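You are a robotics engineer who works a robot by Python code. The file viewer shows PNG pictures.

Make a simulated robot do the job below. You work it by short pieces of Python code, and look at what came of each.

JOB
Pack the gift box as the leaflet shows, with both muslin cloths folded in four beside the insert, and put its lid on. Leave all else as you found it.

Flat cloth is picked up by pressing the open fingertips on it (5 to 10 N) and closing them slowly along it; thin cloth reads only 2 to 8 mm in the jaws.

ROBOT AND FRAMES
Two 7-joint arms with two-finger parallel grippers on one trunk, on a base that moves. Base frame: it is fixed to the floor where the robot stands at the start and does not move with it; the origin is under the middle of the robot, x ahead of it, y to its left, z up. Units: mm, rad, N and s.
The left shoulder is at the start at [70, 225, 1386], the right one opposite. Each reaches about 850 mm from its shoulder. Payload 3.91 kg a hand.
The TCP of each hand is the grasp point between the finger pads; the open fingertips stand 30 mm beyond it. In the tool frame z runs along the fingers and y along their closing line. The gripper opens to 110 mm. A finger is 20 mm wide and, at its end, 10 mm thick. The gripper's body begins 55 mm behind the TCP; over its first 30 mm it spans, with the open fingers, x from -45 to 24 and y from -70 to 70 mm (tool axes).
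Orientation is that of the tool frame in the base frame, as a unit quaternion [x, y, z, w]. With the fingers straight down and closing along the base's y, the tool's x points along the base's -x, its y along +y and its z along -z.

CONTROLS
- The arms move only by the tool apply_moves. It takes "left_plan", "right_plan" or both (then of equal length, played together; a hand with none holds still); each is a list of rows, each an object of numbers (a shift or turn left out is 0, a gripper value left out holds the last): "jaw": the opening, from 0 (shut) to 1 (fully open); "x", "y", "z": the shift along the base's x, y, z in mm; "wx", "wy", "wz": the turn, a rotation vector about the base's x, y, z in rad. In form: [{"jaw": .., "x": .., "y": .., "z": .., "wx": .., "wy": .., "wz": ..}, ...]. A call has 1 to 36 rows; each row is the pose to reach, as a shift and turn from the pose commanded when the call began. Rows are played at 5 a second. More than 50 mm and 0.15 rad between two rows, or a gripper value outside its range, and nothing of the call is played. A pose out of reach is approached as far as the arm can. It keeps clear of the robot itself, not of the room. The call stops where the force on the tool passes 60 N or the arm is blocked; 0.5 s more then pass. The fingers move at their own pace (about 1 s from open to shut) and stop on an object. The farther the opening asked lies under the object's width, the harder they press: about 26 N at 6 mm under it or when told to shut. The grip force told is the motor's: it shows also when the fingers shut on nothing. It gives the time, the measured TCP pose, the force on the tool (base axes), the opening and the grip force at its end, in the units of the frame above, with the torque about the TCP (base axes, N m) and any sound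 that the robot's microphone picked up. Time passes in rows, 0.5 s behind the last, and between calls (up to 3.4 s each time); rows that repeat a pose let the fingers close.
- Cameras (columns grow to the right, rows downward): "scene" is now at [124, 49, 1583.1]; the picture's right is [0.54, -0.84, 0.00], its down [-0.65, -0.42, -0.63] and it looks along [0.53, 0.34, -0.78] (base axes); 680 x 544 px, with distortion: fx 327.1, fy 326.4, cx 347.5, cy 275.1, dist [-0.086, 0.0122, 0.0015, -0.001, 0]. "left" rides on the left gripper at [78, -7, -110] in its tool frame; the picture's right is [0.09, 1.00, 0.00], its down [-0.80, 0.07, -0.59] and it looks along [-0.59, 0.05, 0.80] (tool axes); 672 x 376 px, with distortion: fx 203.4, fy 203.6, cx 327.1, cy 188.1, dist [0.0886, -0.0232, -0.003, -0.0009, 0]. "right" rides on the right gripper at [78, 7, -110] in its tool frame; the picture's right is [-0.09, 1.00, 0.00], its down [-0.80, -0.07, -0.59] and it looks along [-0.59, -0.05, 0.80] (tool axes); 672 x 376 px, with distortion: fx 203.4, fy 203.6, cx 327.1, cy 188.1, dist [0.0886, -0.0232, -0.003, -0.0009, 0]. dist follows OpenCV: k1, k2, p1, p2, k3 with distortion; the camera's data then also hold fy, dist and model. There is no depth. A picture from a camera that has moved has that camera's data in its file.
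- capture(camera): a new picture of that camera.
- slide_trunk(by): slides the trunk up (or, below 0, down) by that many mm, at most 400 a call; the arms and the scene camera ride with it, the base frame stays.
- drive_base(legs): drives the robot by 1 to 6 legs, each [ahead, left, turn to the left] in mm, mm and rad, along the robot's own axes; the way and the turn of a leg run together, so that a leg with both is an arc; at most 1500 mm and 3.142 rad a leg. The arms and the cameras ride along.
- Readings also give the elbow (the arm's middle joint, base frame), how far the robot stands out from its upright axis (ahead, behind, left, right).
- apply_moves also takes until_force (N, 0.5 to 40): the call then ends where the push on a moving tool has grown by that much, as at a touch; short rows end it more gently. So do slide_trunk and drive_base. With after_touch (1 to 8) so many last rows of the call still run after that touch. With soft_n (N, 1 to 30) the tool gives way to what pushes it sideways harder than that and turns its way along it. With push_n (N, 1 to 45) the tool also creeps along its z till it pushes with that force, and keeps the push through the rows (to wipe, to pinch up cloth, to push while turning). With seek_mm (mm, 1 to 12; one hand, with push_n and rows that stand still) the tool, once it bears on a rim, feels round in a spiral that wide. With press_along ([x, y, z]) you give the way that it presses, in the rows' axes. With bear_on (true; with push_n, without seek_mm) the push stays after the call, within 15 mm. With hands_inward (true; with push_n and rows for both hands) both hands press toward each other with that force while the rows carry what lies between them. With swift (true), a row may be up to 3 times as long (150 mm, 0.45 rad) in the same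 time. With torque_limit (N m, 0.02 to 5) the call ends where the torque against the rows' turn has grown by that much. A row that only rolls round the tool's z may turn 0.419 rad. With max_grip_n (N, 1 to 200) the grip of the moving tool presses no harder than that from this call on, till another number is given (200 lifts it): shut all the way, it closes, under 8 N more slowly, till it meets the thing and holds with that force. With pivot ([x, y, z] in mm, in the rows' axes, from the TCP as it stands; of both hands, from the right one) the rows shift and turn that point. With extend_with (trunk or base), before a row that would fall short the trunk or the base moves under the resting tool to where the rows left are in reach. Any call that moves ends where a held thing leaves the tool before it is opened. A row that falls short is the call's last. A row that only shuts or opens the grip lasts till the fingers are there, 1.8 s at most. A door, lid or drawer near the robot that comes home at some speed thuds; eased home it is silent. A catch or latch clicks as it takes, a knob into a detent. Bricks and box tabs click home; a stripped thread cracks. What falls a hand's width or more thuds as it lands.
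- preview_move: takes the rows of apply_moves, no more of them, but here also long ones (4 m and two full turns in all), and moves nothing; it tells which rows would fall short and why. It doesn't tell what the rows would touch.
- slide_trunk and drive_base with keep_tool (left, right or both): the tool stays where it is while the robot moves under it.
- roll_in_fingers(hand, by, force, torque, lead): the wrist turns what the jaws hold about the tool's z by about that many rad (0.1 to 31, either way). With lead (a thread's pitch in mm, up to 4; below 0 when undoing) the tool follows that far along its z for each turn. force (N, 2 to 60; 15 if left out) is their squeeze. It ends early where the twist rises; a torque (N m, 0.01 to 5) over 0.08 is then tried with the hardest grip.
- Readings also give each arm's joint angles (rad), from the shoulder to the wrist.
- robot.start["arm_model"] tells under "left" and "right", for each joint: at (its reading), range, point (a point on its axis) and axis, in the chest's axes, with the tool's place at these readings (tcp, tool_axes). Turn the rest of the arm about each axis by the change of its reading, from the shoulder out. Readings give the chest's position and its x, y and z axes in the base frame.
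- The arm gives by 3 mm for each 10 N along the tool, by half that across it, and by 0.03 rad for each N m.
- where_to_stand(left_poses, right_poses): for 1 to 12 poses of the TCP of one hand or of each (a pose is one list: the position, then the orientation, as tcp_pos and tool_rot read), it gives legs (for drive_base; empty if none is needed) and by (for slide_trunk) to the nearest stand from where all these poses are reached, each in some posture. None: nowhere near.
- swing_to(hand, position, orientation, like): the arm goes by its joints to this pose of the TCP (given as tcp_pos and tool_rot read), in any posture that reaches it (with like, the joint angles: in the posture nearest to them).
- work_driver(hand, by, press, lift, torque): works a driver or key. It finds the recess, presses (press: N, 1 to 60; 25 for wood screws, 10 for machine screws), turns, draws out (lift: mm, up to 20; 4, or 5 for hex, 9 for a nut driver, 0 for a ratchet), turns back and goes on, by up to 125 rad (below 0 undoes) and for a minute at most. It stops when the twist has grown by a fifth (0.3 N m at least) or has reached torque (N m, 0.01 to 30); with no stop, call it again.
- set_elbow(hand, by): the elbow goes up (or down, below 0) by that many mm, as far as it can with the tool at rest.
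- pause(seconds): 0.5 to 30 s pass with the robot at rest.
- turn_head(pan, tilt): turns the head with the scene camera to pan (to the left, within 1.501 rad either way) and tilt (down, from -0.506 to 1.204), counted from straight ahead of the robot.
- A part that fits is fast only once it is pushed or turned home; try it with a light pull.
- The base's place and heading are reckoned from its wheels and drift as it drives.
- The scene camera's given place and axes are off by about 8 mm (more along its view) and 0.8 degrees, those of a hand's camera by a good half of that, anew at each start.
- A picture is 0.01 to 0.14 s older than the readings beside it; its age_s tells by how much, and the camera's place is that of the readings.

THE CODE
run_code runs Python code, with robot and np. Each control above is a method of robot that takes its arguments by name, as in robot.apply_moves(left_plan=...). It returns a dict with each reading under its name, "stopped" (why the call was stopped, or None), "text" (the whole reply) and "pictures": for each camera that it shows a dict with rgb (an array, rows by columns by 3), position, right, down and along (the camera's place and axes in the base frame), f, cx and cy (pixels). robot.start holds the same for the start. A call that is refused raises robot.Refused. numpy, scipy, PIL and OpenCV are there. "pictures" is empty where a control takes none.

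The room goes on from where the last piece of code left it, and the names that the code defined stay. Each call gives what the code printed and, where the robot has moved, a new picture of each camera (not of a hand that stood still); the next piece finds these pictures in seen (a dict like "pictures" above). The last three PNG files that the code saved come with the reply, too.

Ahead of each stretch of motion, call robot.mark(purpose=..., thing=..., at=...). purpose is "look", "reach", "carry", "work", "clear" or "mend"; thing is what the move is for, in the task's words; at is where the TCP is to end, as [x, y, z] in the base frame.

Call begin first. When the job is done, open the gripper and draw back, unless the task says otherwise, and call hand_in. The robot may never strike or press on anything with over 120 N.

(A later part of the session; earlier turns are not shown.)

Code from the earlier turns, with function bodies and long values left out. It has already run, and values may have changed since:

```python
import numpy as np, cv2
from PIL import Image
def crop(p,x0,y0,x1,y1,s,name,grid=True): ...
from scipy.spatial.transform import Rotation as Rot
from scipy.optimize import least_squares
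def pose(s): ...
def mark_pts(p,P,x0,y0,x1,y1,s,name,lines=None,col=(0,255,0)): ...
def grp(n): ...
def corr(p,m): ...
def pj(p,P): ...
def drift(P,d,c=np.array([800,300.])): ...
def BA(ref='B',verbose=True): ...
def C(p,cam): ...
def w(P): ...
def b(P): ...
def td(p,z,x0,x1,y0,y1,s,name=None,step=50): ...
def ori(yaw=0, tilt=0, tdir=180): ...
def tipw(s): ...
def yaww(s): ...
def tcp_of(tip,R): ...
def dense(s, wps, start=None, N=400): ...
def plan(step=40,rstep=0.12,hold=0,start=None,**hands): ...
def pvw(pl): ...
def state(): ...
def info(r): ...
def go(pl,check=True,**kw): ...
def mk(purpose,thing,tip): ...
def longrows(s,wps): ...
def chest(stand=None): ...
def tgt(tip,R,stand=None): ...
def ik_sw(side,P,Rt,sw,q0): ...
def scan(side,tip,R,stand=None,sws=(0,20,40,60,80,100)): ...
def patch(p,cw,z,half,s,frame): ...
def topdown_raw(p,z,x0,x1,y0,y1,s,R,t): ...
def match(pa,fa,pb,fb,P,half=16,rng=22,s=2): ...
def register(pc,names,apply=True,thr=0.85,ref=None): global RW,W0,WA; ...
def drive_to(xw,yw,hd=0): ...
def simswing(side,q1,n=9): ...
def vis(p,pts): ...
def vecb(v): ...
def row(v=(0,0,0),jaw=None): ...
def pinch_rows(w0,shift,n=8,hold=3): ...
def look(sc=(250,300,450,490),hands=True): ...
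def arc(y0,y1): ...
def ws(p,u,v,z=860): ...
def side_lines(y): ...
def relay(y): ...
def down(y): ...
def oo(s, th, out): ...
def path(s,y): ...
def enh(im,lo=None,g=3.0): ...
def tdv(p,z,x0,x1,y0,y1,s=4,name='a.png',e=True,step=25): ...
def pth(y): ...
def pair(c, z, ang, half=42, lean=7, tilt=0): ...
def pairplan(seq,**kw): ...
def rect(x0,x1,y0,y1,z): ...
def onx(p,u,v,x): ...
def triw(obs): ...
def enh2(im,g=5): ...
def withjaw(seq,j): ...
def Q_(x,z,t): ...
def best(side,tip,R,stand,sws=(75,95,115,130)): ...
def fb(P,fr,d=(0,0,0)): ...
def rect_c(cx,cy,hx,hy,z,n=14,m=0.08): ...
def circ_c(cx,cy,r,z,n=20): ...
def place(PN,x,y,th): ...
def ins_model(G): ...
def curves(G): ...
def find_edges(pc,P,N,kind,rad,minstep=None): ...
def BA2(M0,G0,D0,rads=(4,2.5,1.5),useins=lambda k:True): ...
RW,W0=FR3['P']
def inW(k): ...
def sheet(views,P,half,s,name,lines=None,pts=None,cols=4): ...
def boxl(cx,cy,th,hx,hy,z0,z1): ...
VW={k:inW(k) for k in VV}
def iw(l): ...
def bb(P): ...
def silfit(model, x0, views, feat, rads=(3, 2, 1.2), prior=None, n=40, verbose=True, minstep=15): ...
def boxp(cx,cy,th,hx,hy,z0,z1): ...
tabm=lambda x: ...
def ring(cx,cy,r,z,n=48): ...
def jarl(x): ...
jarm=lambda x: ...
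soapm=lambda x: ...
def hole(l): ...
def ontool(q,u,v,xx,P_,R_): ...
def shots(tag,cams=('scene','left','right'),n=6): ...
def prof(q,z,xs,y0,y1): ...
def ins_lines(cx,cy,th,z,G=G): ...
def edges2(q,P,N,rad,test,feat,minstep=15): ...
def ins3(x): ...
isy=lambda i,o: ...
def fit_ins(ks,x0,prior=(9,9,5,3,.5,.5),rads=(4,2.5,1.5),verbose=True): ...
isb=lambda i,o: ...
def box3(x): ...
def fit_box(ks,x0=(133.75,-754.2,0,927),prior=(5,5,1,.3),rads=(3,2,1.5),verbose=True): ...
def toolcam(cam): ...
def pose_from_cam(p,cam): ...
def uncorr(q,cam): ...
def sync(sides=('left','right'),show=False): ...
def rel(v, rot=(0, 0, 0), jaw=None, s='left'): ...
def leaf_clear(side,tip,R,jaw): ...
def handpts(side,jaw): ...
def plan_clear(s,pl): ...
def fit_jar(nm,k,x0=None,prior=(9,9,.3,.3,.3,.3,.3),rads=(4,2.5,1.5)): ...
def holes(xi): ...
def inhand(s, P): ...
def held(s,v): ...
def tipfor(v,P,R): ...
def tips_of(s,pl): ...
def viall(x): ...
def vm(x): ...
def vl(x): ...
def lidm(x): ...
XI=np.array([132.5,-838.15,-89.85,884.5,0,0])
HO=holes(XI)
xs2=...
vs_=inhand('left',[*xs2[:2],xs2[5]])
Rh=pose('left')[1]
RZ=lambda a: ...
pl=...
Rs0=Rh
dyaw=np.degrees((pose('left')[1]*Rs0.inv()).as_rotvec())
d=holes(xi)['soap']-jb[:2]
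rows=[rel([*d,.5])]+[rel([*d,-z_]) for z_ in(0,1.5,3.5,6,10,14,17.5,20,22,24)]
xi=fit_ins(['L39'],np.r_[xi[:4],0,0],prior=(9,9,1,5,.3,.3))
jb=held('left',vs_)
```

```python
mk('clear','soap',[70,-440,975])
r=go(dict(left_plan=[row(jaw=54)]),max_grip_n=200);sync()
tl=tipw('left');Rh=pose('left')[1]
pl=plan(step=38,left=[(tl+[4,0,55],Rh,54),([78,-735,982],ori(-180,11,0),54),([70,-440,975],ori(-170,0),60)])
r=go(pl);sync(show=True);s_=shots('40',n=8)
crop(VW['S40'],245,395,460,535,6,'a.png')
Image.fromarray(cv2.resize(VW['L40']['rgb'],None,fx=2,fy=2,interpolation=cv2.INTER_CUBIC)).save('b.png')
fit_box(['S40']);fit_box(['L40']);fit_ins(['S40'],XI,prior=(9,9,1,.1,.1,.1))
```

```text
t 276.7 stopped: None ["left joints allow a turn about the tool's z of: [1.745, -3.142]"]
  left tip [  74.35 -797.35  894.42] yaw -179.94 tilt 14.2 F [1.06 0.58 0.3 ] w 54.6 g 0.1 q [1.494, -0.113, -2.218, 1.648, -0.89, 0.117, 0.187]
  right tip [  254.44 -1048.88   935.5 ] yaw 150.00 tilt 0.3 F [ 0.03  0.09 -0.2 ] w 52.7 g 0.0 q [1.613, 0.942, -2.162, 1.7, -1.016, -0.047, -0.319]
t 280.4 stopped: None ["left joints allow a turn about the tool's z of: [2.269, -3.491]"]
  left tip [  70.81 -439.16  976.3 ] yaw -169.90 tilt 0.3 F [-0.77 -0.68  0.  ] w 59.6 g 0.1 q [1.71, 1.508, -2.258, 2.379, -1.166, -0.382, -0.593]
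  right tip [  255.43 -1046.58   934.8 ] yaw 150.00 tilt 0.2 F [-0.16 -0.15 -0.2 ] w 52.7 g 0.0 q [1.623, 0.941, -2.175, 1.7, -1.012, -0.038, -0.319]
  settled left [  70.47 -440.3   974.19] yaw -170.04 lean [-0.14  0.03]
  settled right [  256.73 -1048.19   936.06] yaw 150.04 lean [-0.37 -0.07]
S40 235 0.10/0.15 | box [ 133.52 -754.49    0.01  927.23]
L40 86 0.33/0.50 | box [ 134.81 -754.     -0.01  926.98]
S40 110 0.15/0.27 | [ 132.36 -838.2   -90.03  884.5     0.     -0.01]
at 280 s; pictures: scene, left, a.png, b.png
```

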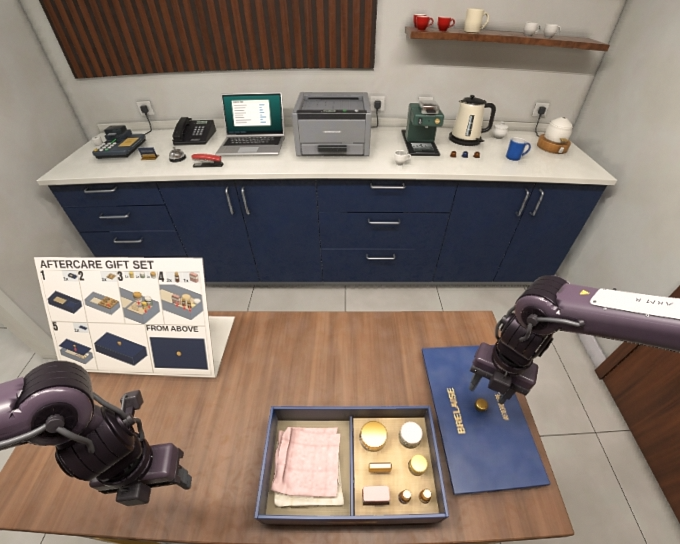

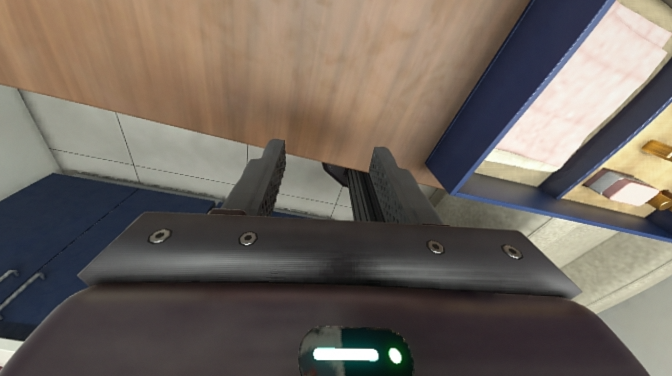

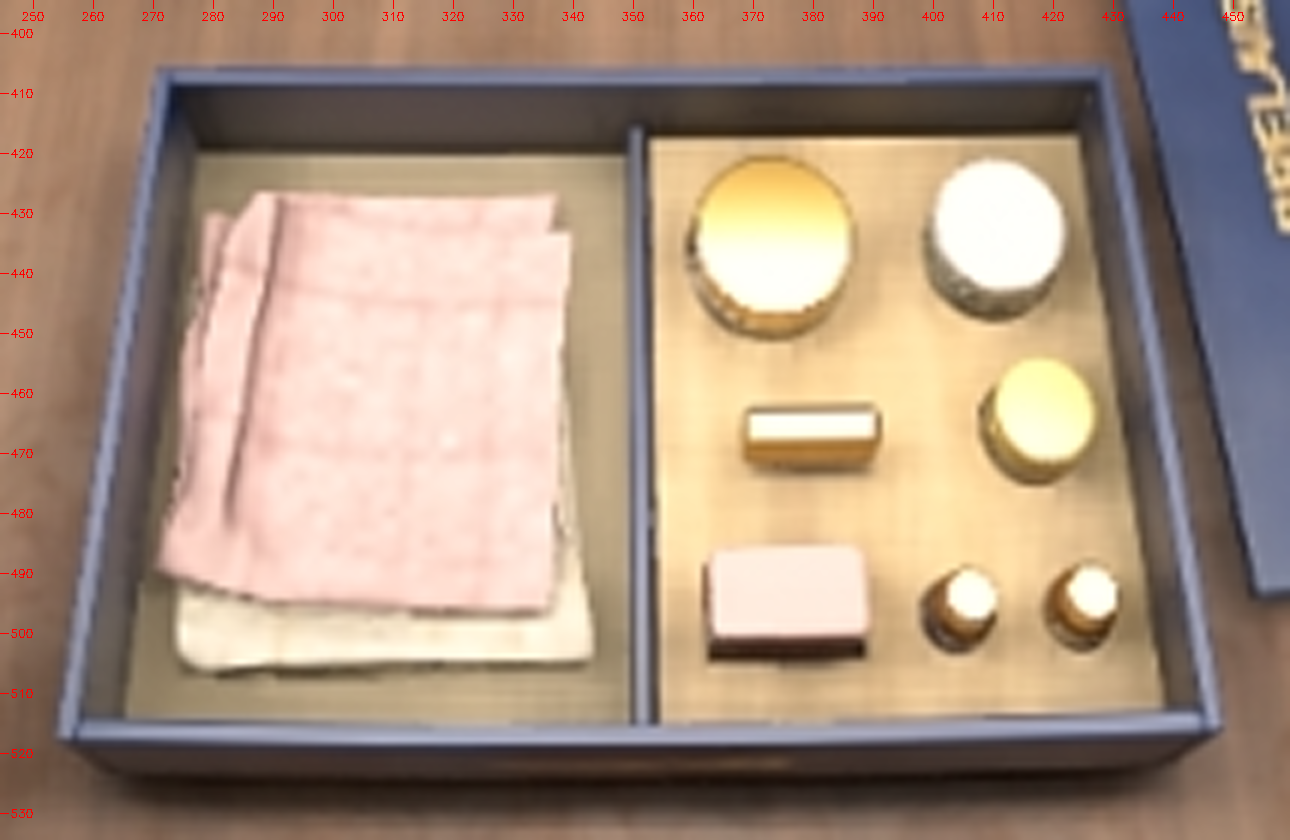

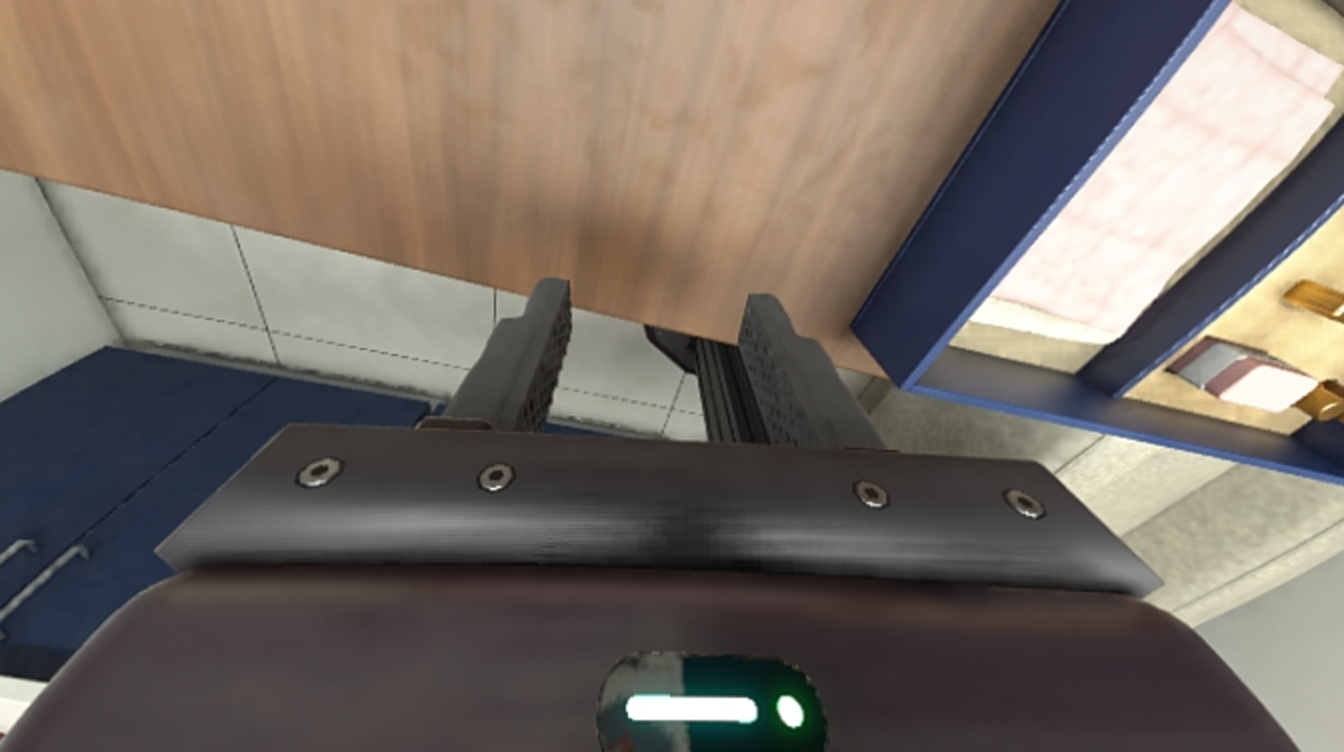

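```python
crop(VW['R27'],380,20,672,240,5,'a.png');crop(VW['R26'],370,0,672,220,5,'b.png')
print(triw([(VW['S40'],287.5,427),(VW['R27'],482,218),(VW['R26'],469,197),(VW['R13'],570,175)]))
```

```text
(array([ 203.44, -621.72,  894.83]), [0.6, 1.7, 2.3, 0.4])
at 280 s; pictures: a.png, b.png
```

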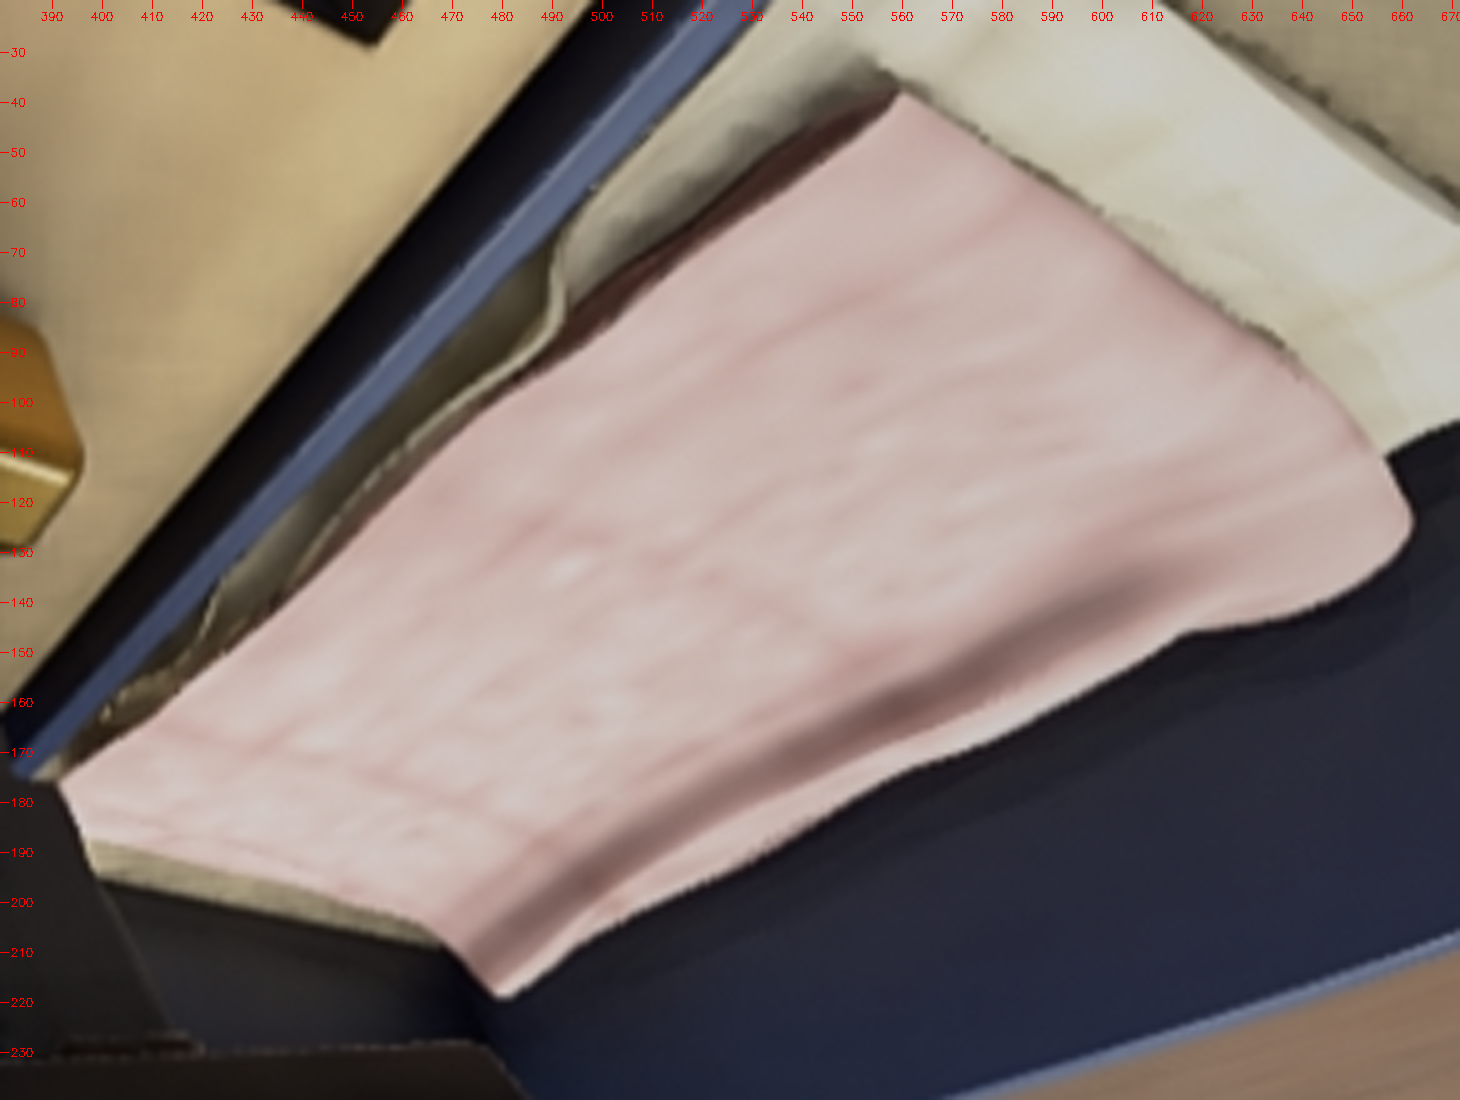

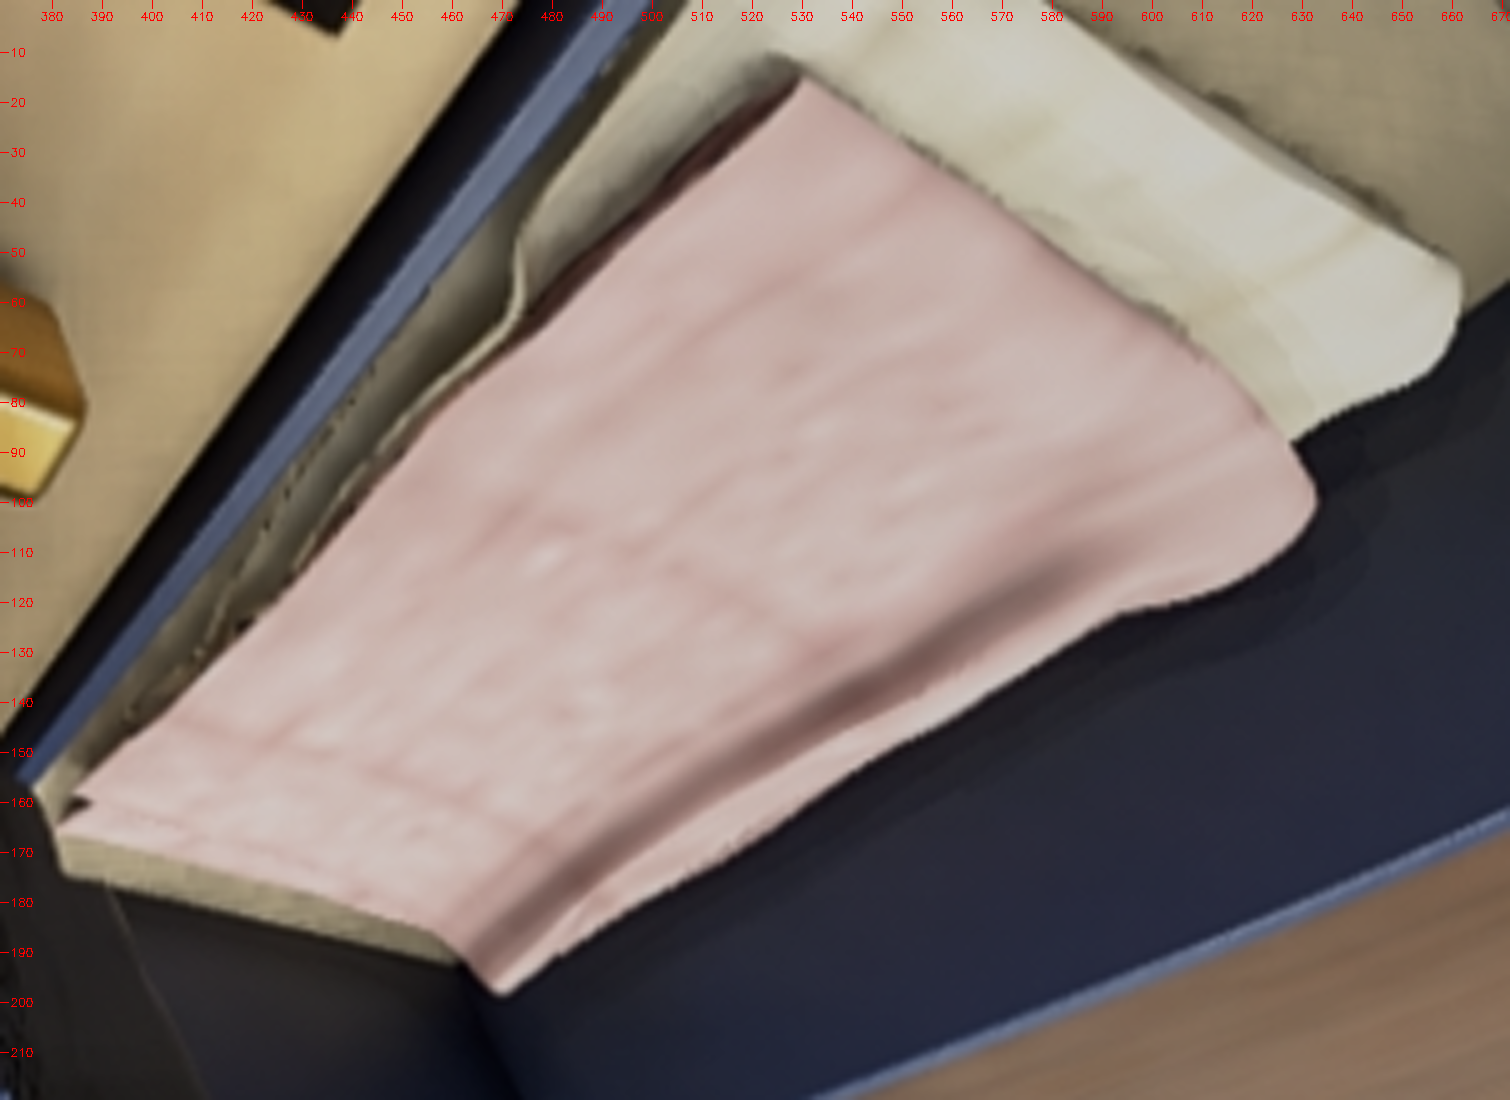

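```python
def lid3(x,hx,hy):
    P,N=rect_c(0,0,hx,hy,0,30,.03);R_=Rot.from_rotvec(np.radians([x[4],x[5],0]))*Rot.from_rotvec([0,0,np.radians(x[2])])
    P=R_.apply(P)+[x[0],x[1],x[3]];N=R_.apply(N);return P,N
def fit_lid(ks,x0,prior,rads=(3,2,1.5),th=3.5,feat=lambda p:p[...,2]-p[...,0],test=lambda i,o:(i[:,2]>i[:,0]+8)&(o[:,0]>o[:,2]),verbose=True):
    # x: cx,cy,yaw,ztop,rx,ry,hx,hy ; the outline facing the camera is the plate's lower edge
    x0=np.array(x0,float);x=x0.copy()
    def pts(x,k):
        P,N=lid3(x,x[6],x[7]);cw=w(VW[k]['position']);fac=np.sum((cw-P)[:,:2]*N[:,:2],1)>0;P[fac,2]-=th
        return bb(P),np.c_[N[:,:2]@RW.T,N[:,2]]
    for rad in rads:
        E=[(k,)+edges2(VW[k],*pts(x,k),min(rad,2) if k[0]=='S' else rad,test,feat,10) for k in ks]
        def f(x,rep=False):
            res=[]
            for k,ok,tg,n in E:
                e=np.sum((pj(VW[k],pts(x,k)[0][ok])-tg[ok])*n[ok],1);res.append(e)
                if rep and len(e): print(k,len(e),'%.2f/%.2f'%(np.median(e),1.48*np.median(np.abs(e-np.median(e)))),end=' | ')
            return np.concatenate(res+[(x-x0)/np.array(prior)])
        x=least_squares(f,x,loss='soft_l1',f_scale=.4).x
    if verbose: f(x,True);print('lid',x)
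    return x
ks=['S40','S11','S31','S2','S7','R40','R31','R11','R19','R20']
xl=fit_lid(ks,[253,-1048,92.3,869,0,0,100.5,167.3],[9,9,3,5,.05,.05,3,3])
for k in['S40','R40']: fit_lid([k],xl,[9,9,3,.1,.05,.05,.05,.05])
def knm(x): return np.concatenate([ring(x[0],x[1],x[2],x[3])[:-1],ring(x[0],x[1],x[2],x[4]-2)[:-1],ring(x[0],x[1],x[2]-2,x[4])[:-1]])
def knl(x): return [ring(x[0],x[1],x[2],x[3]),ring(x[0],x[1],x[2],x[4]-2),ring(x[0],x[1],x[2]-2,x[4])]
vs=[(k,VW[k]) for k in['S11','S2','S7','R20','R21','R40']]
xk=silfit(knm,[xl[0],xl[1],14,882,893],vs,lambda p:p[...,0]-p[...,2],rads=(4,3,2,1.5),prior=[3,3,5,5,5],minstep=8,n=50);print(xk)
sheet(vs,[*xk[:2],885],40,400,'b.png',lines=knl(xk),cols=3)
sheet([(k,VW[k]) for k in['S40','R40']],[*xl[:2],869],200,750,'a.png',lines=[np.concatenate([np.linspace(a_,b_,12) for a_,b_ in zip(L,L[1:])]) for L in boxl(xl[0],xl[1],xl[2],xl[6],xl[7],xl[3]-3.5,xl[3])[:2]],cols=2)
```

```text
S40 101 0.01/0.19 | S11 120 -0.01/0.14 | S31 101 0.03/0.17 | S2 94 0.03/0.12 | S7 98 0.02/0.24 | R40 51 -0.03/0.26 | R31 48 0.46/0.42 | R11 43 -0.19/0.11 | R19 31 0.30/0.18 | R20 42 -0.48/0.19 | lid [  249.31 -1048.29    92.44   870.96     0.      -0.2    100.62   167.7 ]
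S40 101 -0.01/0.14 | lid [  249.34 -1048.76    92.44   870.97     0.      -0.2    100.62   167.7 ]
R40 58 -0.14/0.08 | lid [  250.08 -1048.3     92.32   871.1      0.01    -0.2    100.63   167.7 ]
S11 50 0.18/0.29 | S2 50 0.29/0.31 | S7 50 0.20/0.33 | R20 30 -0.36/0.30 | R21 15 0.21/0.76 | R40 37 0.05/0.28 | 
[  250.03 -1048.59    13.55   893.31   896.5 ]
at 280 s; pictures: b.png, a.png
```

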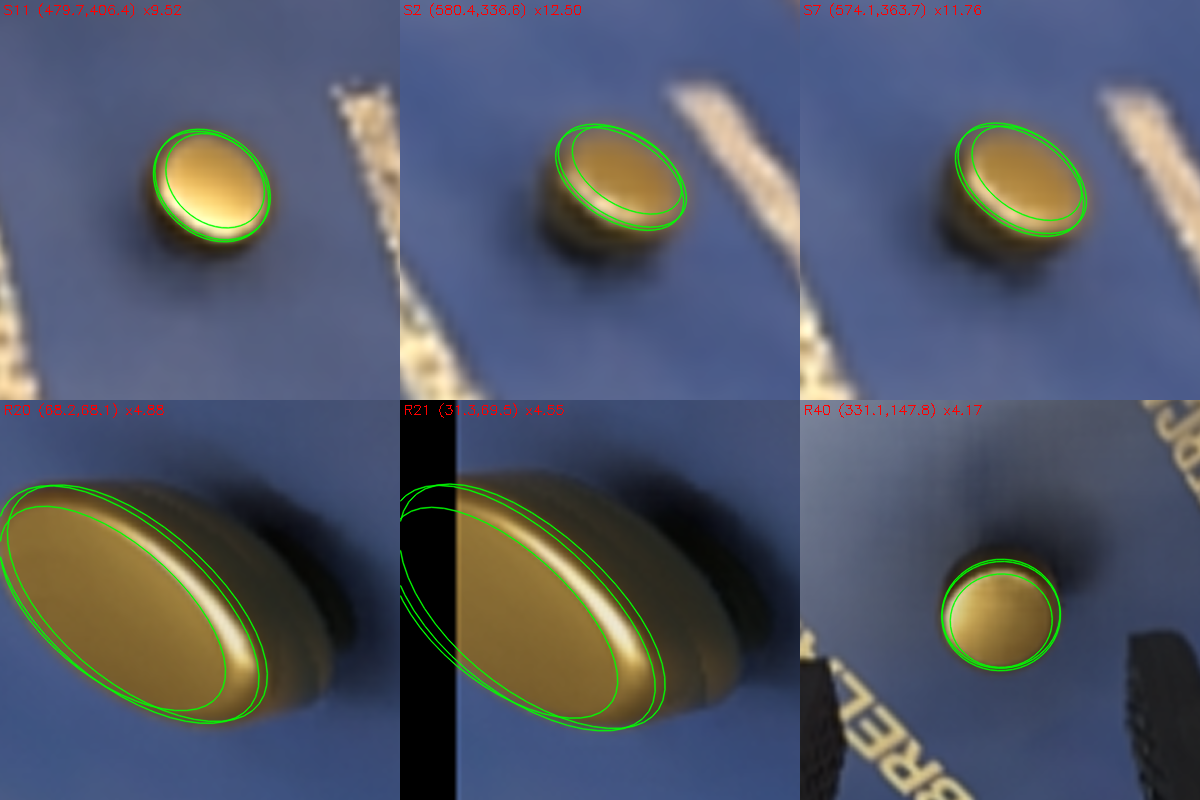

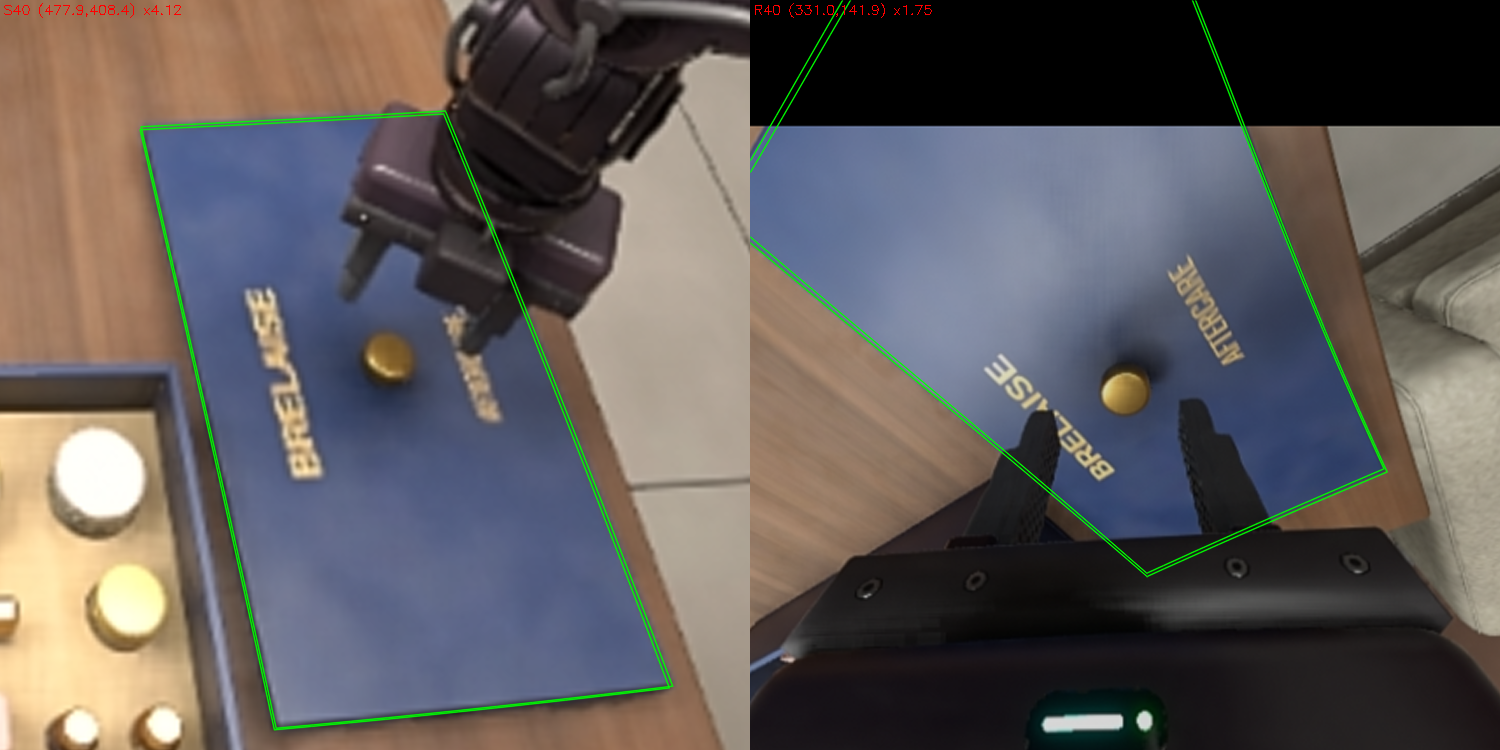

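```python
KN=np.array([250.,-1048.5])
mk('reach','lid',[*KN,877])
pl=plan(step=17,right=[([*KN,910],ori(150),48),([*KN,877],ori(150),42)])
pl['right_plan']+=[dict(pl['right_plan'][-1]),dict(pl['right_plan'][-1],jaw=10/110)]
r=go(pl,max_grip_n=200);sync(show=True);s_=shots('41',('scene','right'))
xr=fit_lid(['R41'],xl,[9,9,3,3,.3,.3,.05,.05]);xh=fit_lid(['S41'],xl,[9,9,3,.1,.05,.05,.05,.05])
vl_=inhand('right',[xr[0],xr[1],xr[3]]);dl=yaww('right')-xr[2];print(vl_,dl,yaww('right')-xh[2])
```

```text
t 283.0 stopped: None ["right joints allow a turn about the tool's z of: [3.491, -2.793]"]
  left tip [  70.78 -439.26  976.5 ] yaw -169.90 tilt 0.3 F [-0.44 -0.05 -0.6 ] w 59.6 g 0.0 q [1.752, 1.504, -2.3, 2.381, -1.162, -0.38, -0.593]
  right tip [  248.61 -1046.94   877.  ] yaw 149.89 tilt 0.5 F [-1.87  1.3   1.4 ] w 27.3 g 25.7 q [1.477, 0.883, -2.185, 1.6, -0.883, -0.087, -0.349]
  settled left [  70.4  -440.32  974.25] yaw -170.06 lean [-0.11  0.03]
  settled right [  249.6  -1048.35   876.75] yaw 150.05 lean [ 0.14 -0.26]
R41 39 -0.01/0.03 | lid [  249.35 -1048.06    92.22   870.79    -0.      -0.2    100.62   167.7 ]
S41 101 -0.01/0.14 | lid [  249.78 -1047.84    92.44   870.97    -0.      -0.2    100.62   167.7 ]
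[-0.39 -0.15 35.96] 57.82772804050016 57.61386727965579
at 283 s; pictures: scene, right
```

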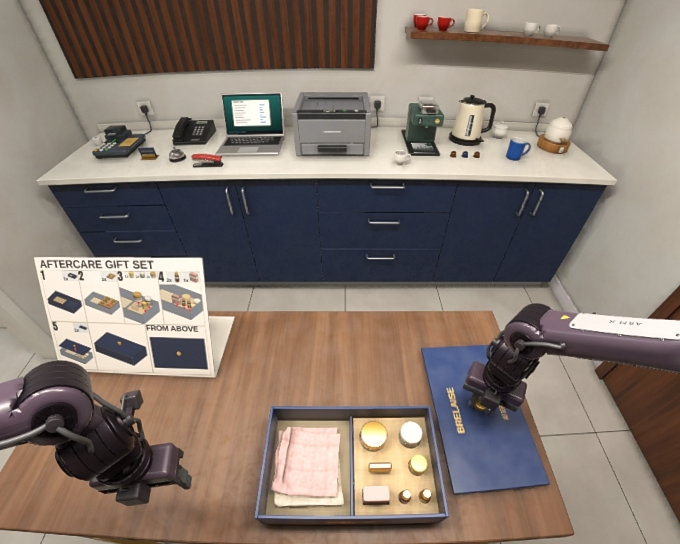

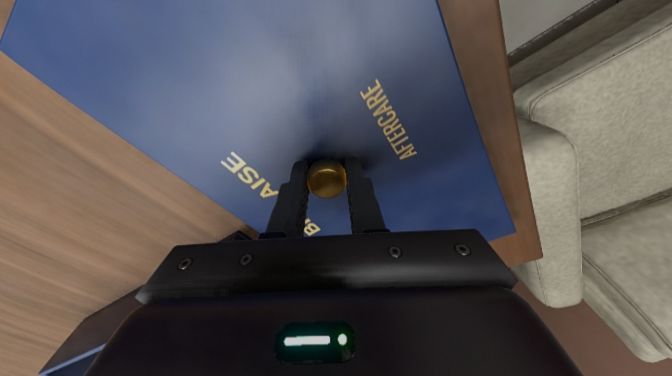

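```python
BC=np.array([133.5,-754.45]);Rh=pose('right')[1];phi=-92.38;tr=tipw('right')
T_=tipfor(vl_,[*BC,946.5],RZ(phi)*Rh);print(T_)
mk('carry','lid',T_-[0,0,15])
pl=plan(step=26,rstep=.1,hold=1,right=[([*tr[:2],945],Rh),([238,-1015,975],RZ(-7)*Rh),([178,-865,978],RZ(-62)*Rh),([137,-764,972],RZ(phi+1)*Rh),(T_,RZ(phi)*Rh)])
print(np.round(tips_of('right',pl)))
r=go(pl);sync(show=True);s_=shots('42',n=8)
lc=held('right',vl_);print('lid by hand',lc,yaww('right')-57.7)
x0=np.r_[lc[:2],yaww('right')-57.7,lc[2],0,0,xl[6:]]
def lidlines(x): return [np.concatenate([np.linspace(a_,b_,12) for a_,b_ in zip(L,L[1:])]) for L in boxl(x[0],x[1],x[2],x[6],x[7],x[3]-3.5,x[3])[:2]]
mark_pts(VW['S42'],[],245,385,460,535,6,'a.png',lines=[[b(p_) for p_ in L] for L in lidlines(x0)[:1]])
crop(VW['L42'],400,0,672,240,5,'b.png')
```

```text
[ 133.19 -754.69  952.46]
[[  250. -1048.   889.]
 [  250. -1048.   914.]
 [  250. -1048.   939.]
 [  247. -1039.   961.]
 [  240. -1020.   974.]
 [  233. -1001.   976.]
 [  227.  -985.   976.]
 [  221.  -970.   977.]
 [  215.  -955.   977.]
 [  209.  -942.   977.]
 [  204.  -928.   978.]
 [  198.  -914.   978.]
 [  192.  -900.   978.]
 [  186.  -885.   978.]
 [  180.  -869.   978.]
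 [  172.  -851.   978.]
 [  164.  -832.   978.]
 [  156.  -811.   977.]
 [  148.  -791.   975.]
 [  141.  -773.   974.]
 [  135.  -759.   964.]
 [  133.  -755.   952.]
 [  133.  -755.   952.]]
t 288.9 stopped: None ["right joints allow a turn about the tool's z of: [0.873, -5.585]"]
  left tip [  69.04 -438.81  974.7 ] yaw -169.90 tilt 0.2 F [ 0.16  0.15 -1.1 ] w 59.6 g 0.2 q [1.751, 1.499, -2.302, 2.379, -1.161, -0.382, -0.59]
  right tip [ 132.61 -754.82  951.2 ] yaw 57.46 tilt 0.3 F [-0.06  0.13 -4.3 ] w 27.3 g 26.0 q [1.443, 0.246, -1.934, 1.916, -1.239, -0.253, 2.21]
  settled left [  69.78 -440.52  973.56] yaw -170.00 lean [-0.17 -0.05]
  settled right [ 131.86 -754.45  951.68] yaw 57.49 lean [ 0.14 -0.04]
lid by hand [ 132.21 -754.2   945.72] -0.21398918121847998
at 289 s; pictures: scene, right, a.png, b.png
```

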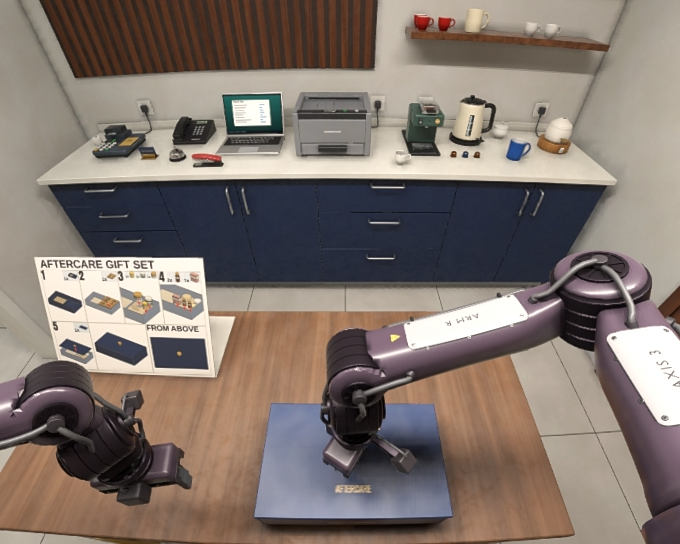

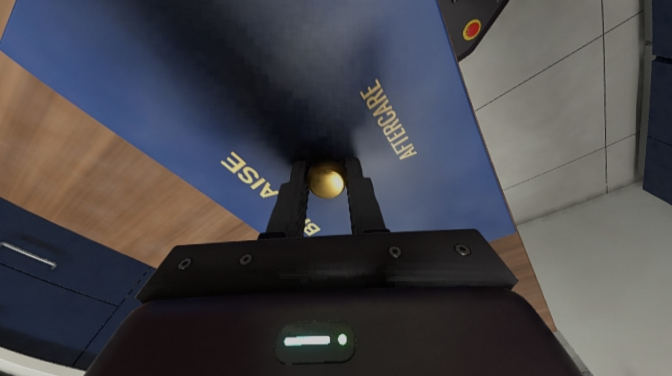

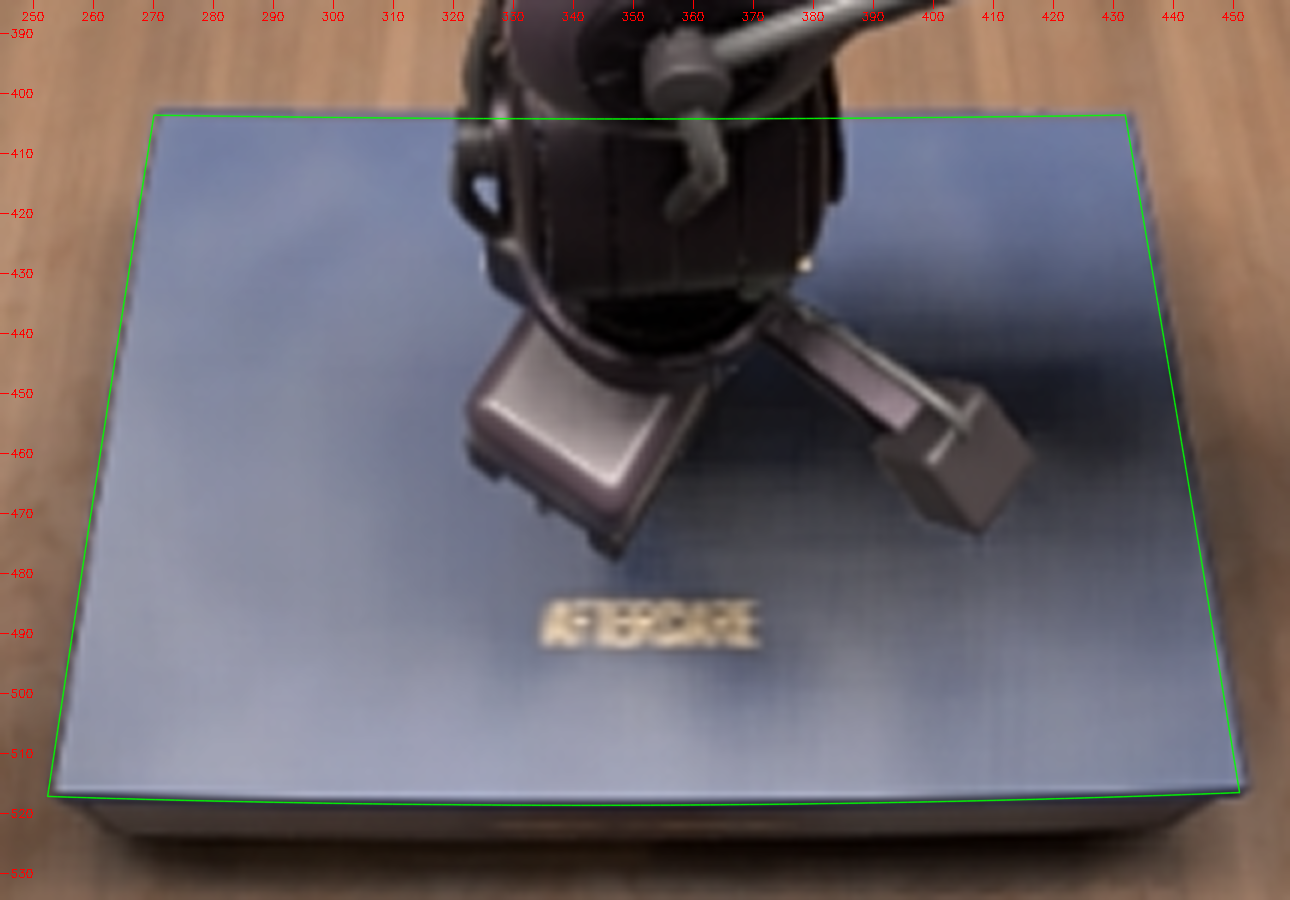

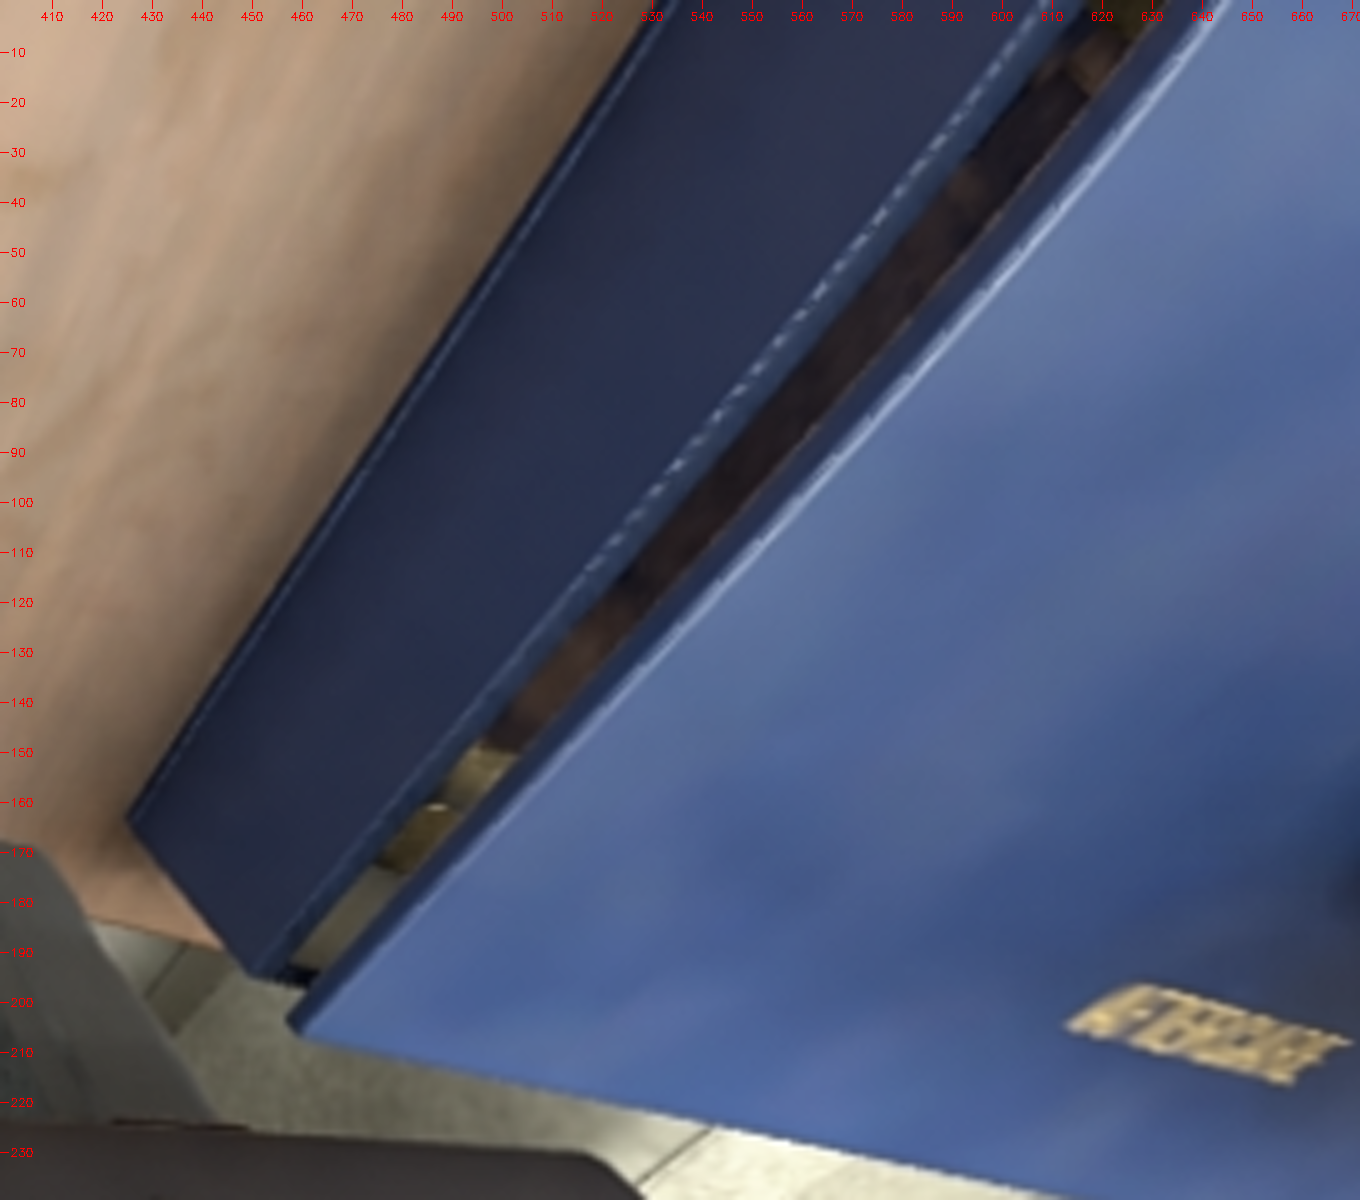

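```python
def reg_scene(k,ref):
    # pixel shift of static scenery (counter, leaflet, table edge) against the reference view, after allowing for the reported poses
    A_=VW[ref];B_=VW[k];ga=cv2.cvtColor(A_['rgb'],cv2.COLOR_RGB2GRAY);gb=cv2.cvtColor(B_['rgb'],cv2.COLOR_RGB2GRAY)
    pts=np.array([[213,376],[233,317],[205,332],[153,336],[206,369],[494,312],[573,536],[178,353]],'f4')
    q,stt,er=cv2.calcOpticalFlowPyrLK(ga,gb,pts,None,winSize=(13,13),maxLevel=1)
    for p_,q_,z_ in zip(pts,q,[862,862,960,955,875,860,860,915]):
        print('  ',p_,np.round(ws(B_,*q_,z_)-ws(A_,*p_,z_),2)[:2],end='')
    print()
reg_scene('S42','S40')
tst=lambda i,o:(i[:,2]>i[:,0]+8)
ft=lambda p:p[...,2]-.6*p[...,0]
for pr in([9,9,3,.1,.05,.05,.02,.02],[9,9,3,4,.05,.05,.02,.02],[9,9,3,4,1,1,.02,.02]):
    xh=fit_lid(['S42'],x0,pr)
# left camera: corners of lid and box
q=VW['L42'];print('box corner',ws(q,449.8,194.6,927),'lid top corner',ws(q,459.8,206.3,945.7),'lid low corner',ws(q,457.2,203.6,941.7))
print('box edge',ws(q,605,0,927),'lid top edge',ws(q,644,0,945.7),'lid low edge',ws(q,635,0,941.7))
fit_box(['L42'])
print(triw([(q,459.8,206.3),(VW['S42'],253.4,516.3)]),triw([(VW['L40'],450,194.3),(VW['S40'],254.6,517.8)]))
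mark_pts(q,[],400,0,672,240,5,'b.png',lines=[[b(p_) for p_ in L] for L in lidlines(xh)]+[[b(p_) for p_ in L] for L in boxl(133.5,-754.45,0,100.3,167.25,860,927)])
```

```text
[213. 376.] [-0.02 -0.1 ]   [233. 317.] [-0.16 -0.07]   [205. 332.] [-0.07 -0.05]   [153. 336.] [-0.05  0.03]   [206. 369.] [-0.   -0.03]   [494. 312.] [-57.93 -22.64]   [573. 536.] [-0.26  0.27]   [178. 353.] [ 0.09 -0.04]
S42 102 -0.19/0.15 | lid [ 131.62 -755.93   -0.25  945.74    0.     -0.    100.62  167.7 ]
S42 102 -0.01/0.15 | lid [ 131.33 -755.97   -0.26  947.33    0.     -0.    100.62  167.7 ]
S42 102 -0.00/0.14 | lid [ 131.33 -756.32   -0.19  947.38    0.49   -0.18  100.62  167.7 ]
box corner [  33.48 -587.59  927.  ] lid top corner [  33.4  -588.25  945.7 ] lid low corner [  33.4  -587.75  941.7 ]
box edge [ 190.49 -586.02  927.  ] lid top edge [ 191.9  -591.24  945.7 ] lid low edge [ 191.39 -589.95  941.7 ]
L42 34 -0.90/0.22 | box [ 133.55 -754.87   -0.54  927.02]
(array([  33.17, -588.49,  945.44]), [0.1, 0.1]) (array([  33.59, -587.97,  926.41]), [0.4, 0.4])
at 289 s; pictures: b.png
```

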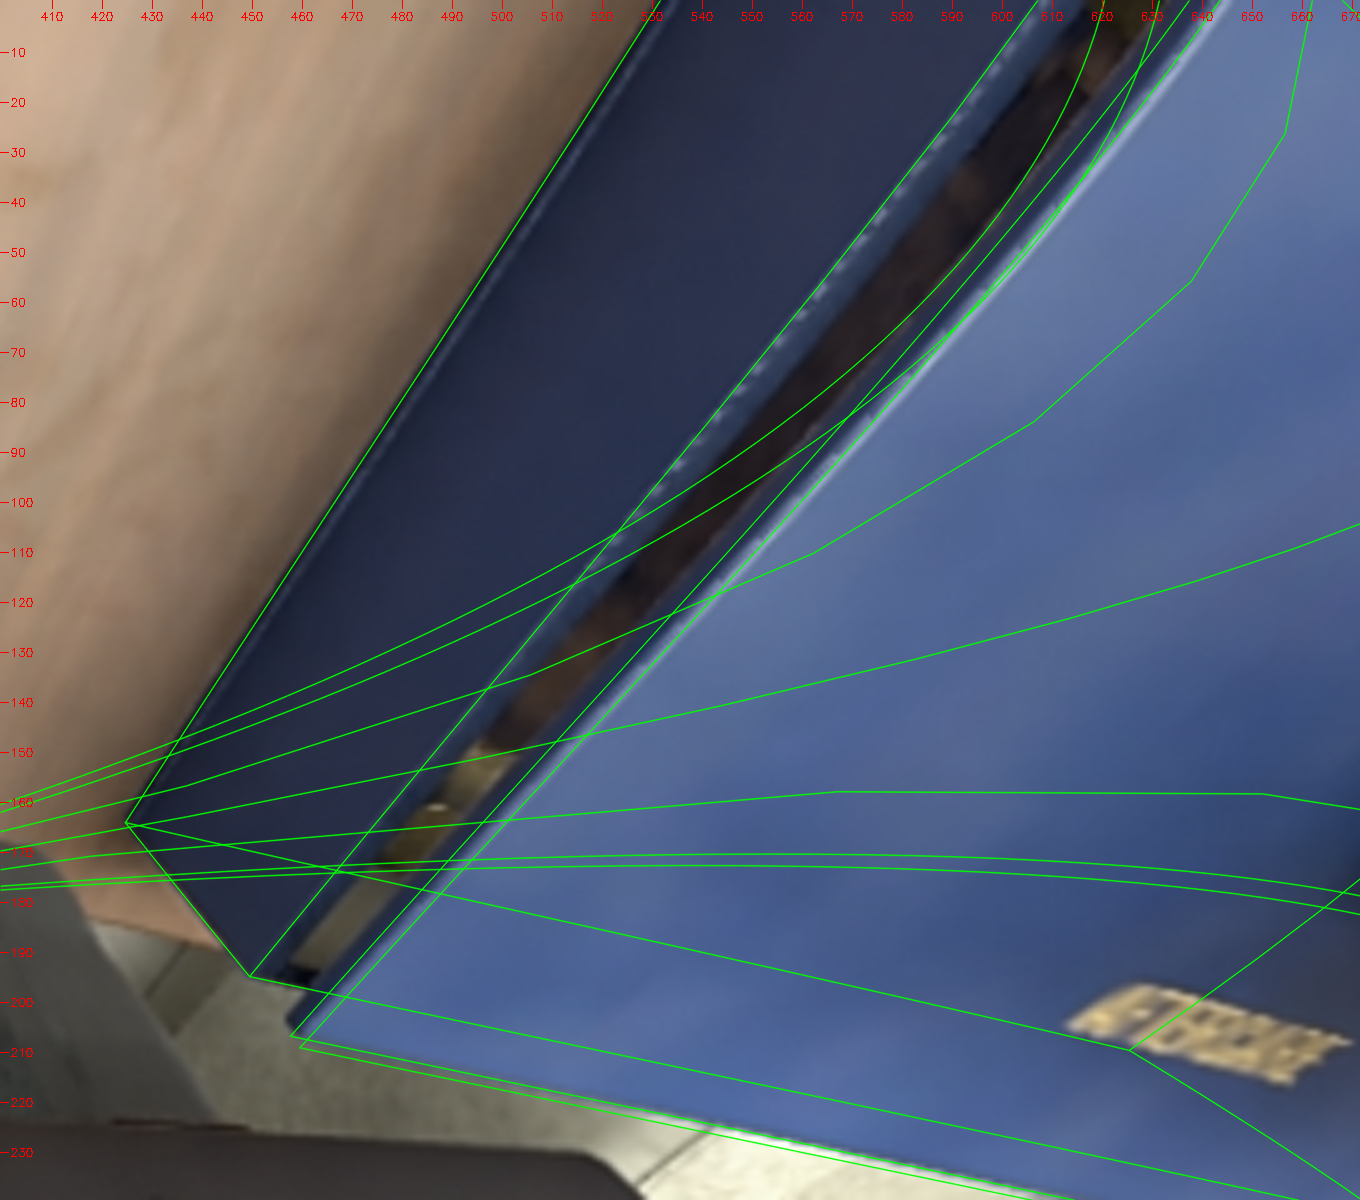

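```python
def fit_lid2(k,x0,prior,verbose=True):
    x0=np.array(x0,float);x=x0.copy();q=VW[k]
    def pts(x): P,N=lid3(x,x[6],x[7]);return bb(P),np.c_[N[:,:2]@RW.T,N[:,2]],N
    for rad in(2,1.5,1.2):
        P,Nb,N=pts(x);near=N[:,0]<-.5
        ok,tg,n=edges2(q,P,Nb,rad,lambda i,o:(i[:,2]>i[:,0]+8)&(o[:,0]>o[:,2]),lambda p:p[...,2]-p[...,0],10)
        ok2,tg2,n2=edges2(q,P,Nb,rad,lambda i,o:(i[:,2]>i[:,0]+3),lambda p:p[...,1],10)
        ok=np.where(near,ok2,ok);tg=np.where(near[:,None],tg2,tg)
        def f(x): return np.r_[np.sum((pj(q,pts(x)[0][ok])-tg[ok])*n[ok],1),(x-x0)/np.array(prior)]
        x=least_squares(f,x,loss='soft_l1',f_scale=.4).x
    e=f(x)[:-8]
    if verbose: print(k,[('%d:%.2f'%(m.sum(),np.median(e[m])) if m.sum() else '-') for m in[(N[ok]@v)>.5 for v in([1,0,0],[-1,0,0],[0,1,0],[0,-1,0])]],x)
    return x
xt0=fit_lid2('S40',xl,[9,9,3,.1,.05,.05,3,3])
for pr in([9,9,3,.1,.05,.05,.02,.02],[9,9,3,4,.05,.05,.02,.02],[9,9,3,4,1,1,.02,.02]): xh=fit_lid2('S42',np.r_[x0[:6],xt0[6:]],pr)
```

```text
S40 ['23:-0.00', '30:-0.00', '30:-0.00', '18:-0.00'] [  249.95 -1048.34    92.36   870.96     0.      -0.2    101.22   167.11]
S42 ['16:0.62', '30:0.17', '30:-0.30', '21:-0.70'] [ 133.22 -755.61   -0.24  945.73   -0.      0.01  101.22  167.11]
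S42 ['10:0.96', '30:0.13', '30:-0.08', '23:-0.13'] [ 132.89 -755.89   -0.16  948.73   -0.      0.01  101.22  167.11]
S42 ['18:0.19', '30:0.11', '30:-0.14', '21:-0.21'] [ 132.49 -756.02   -0.22  948.43    0.24    1.83  101.22  167.11]
at 289 s; pictures: none, as the robot has not moved
```

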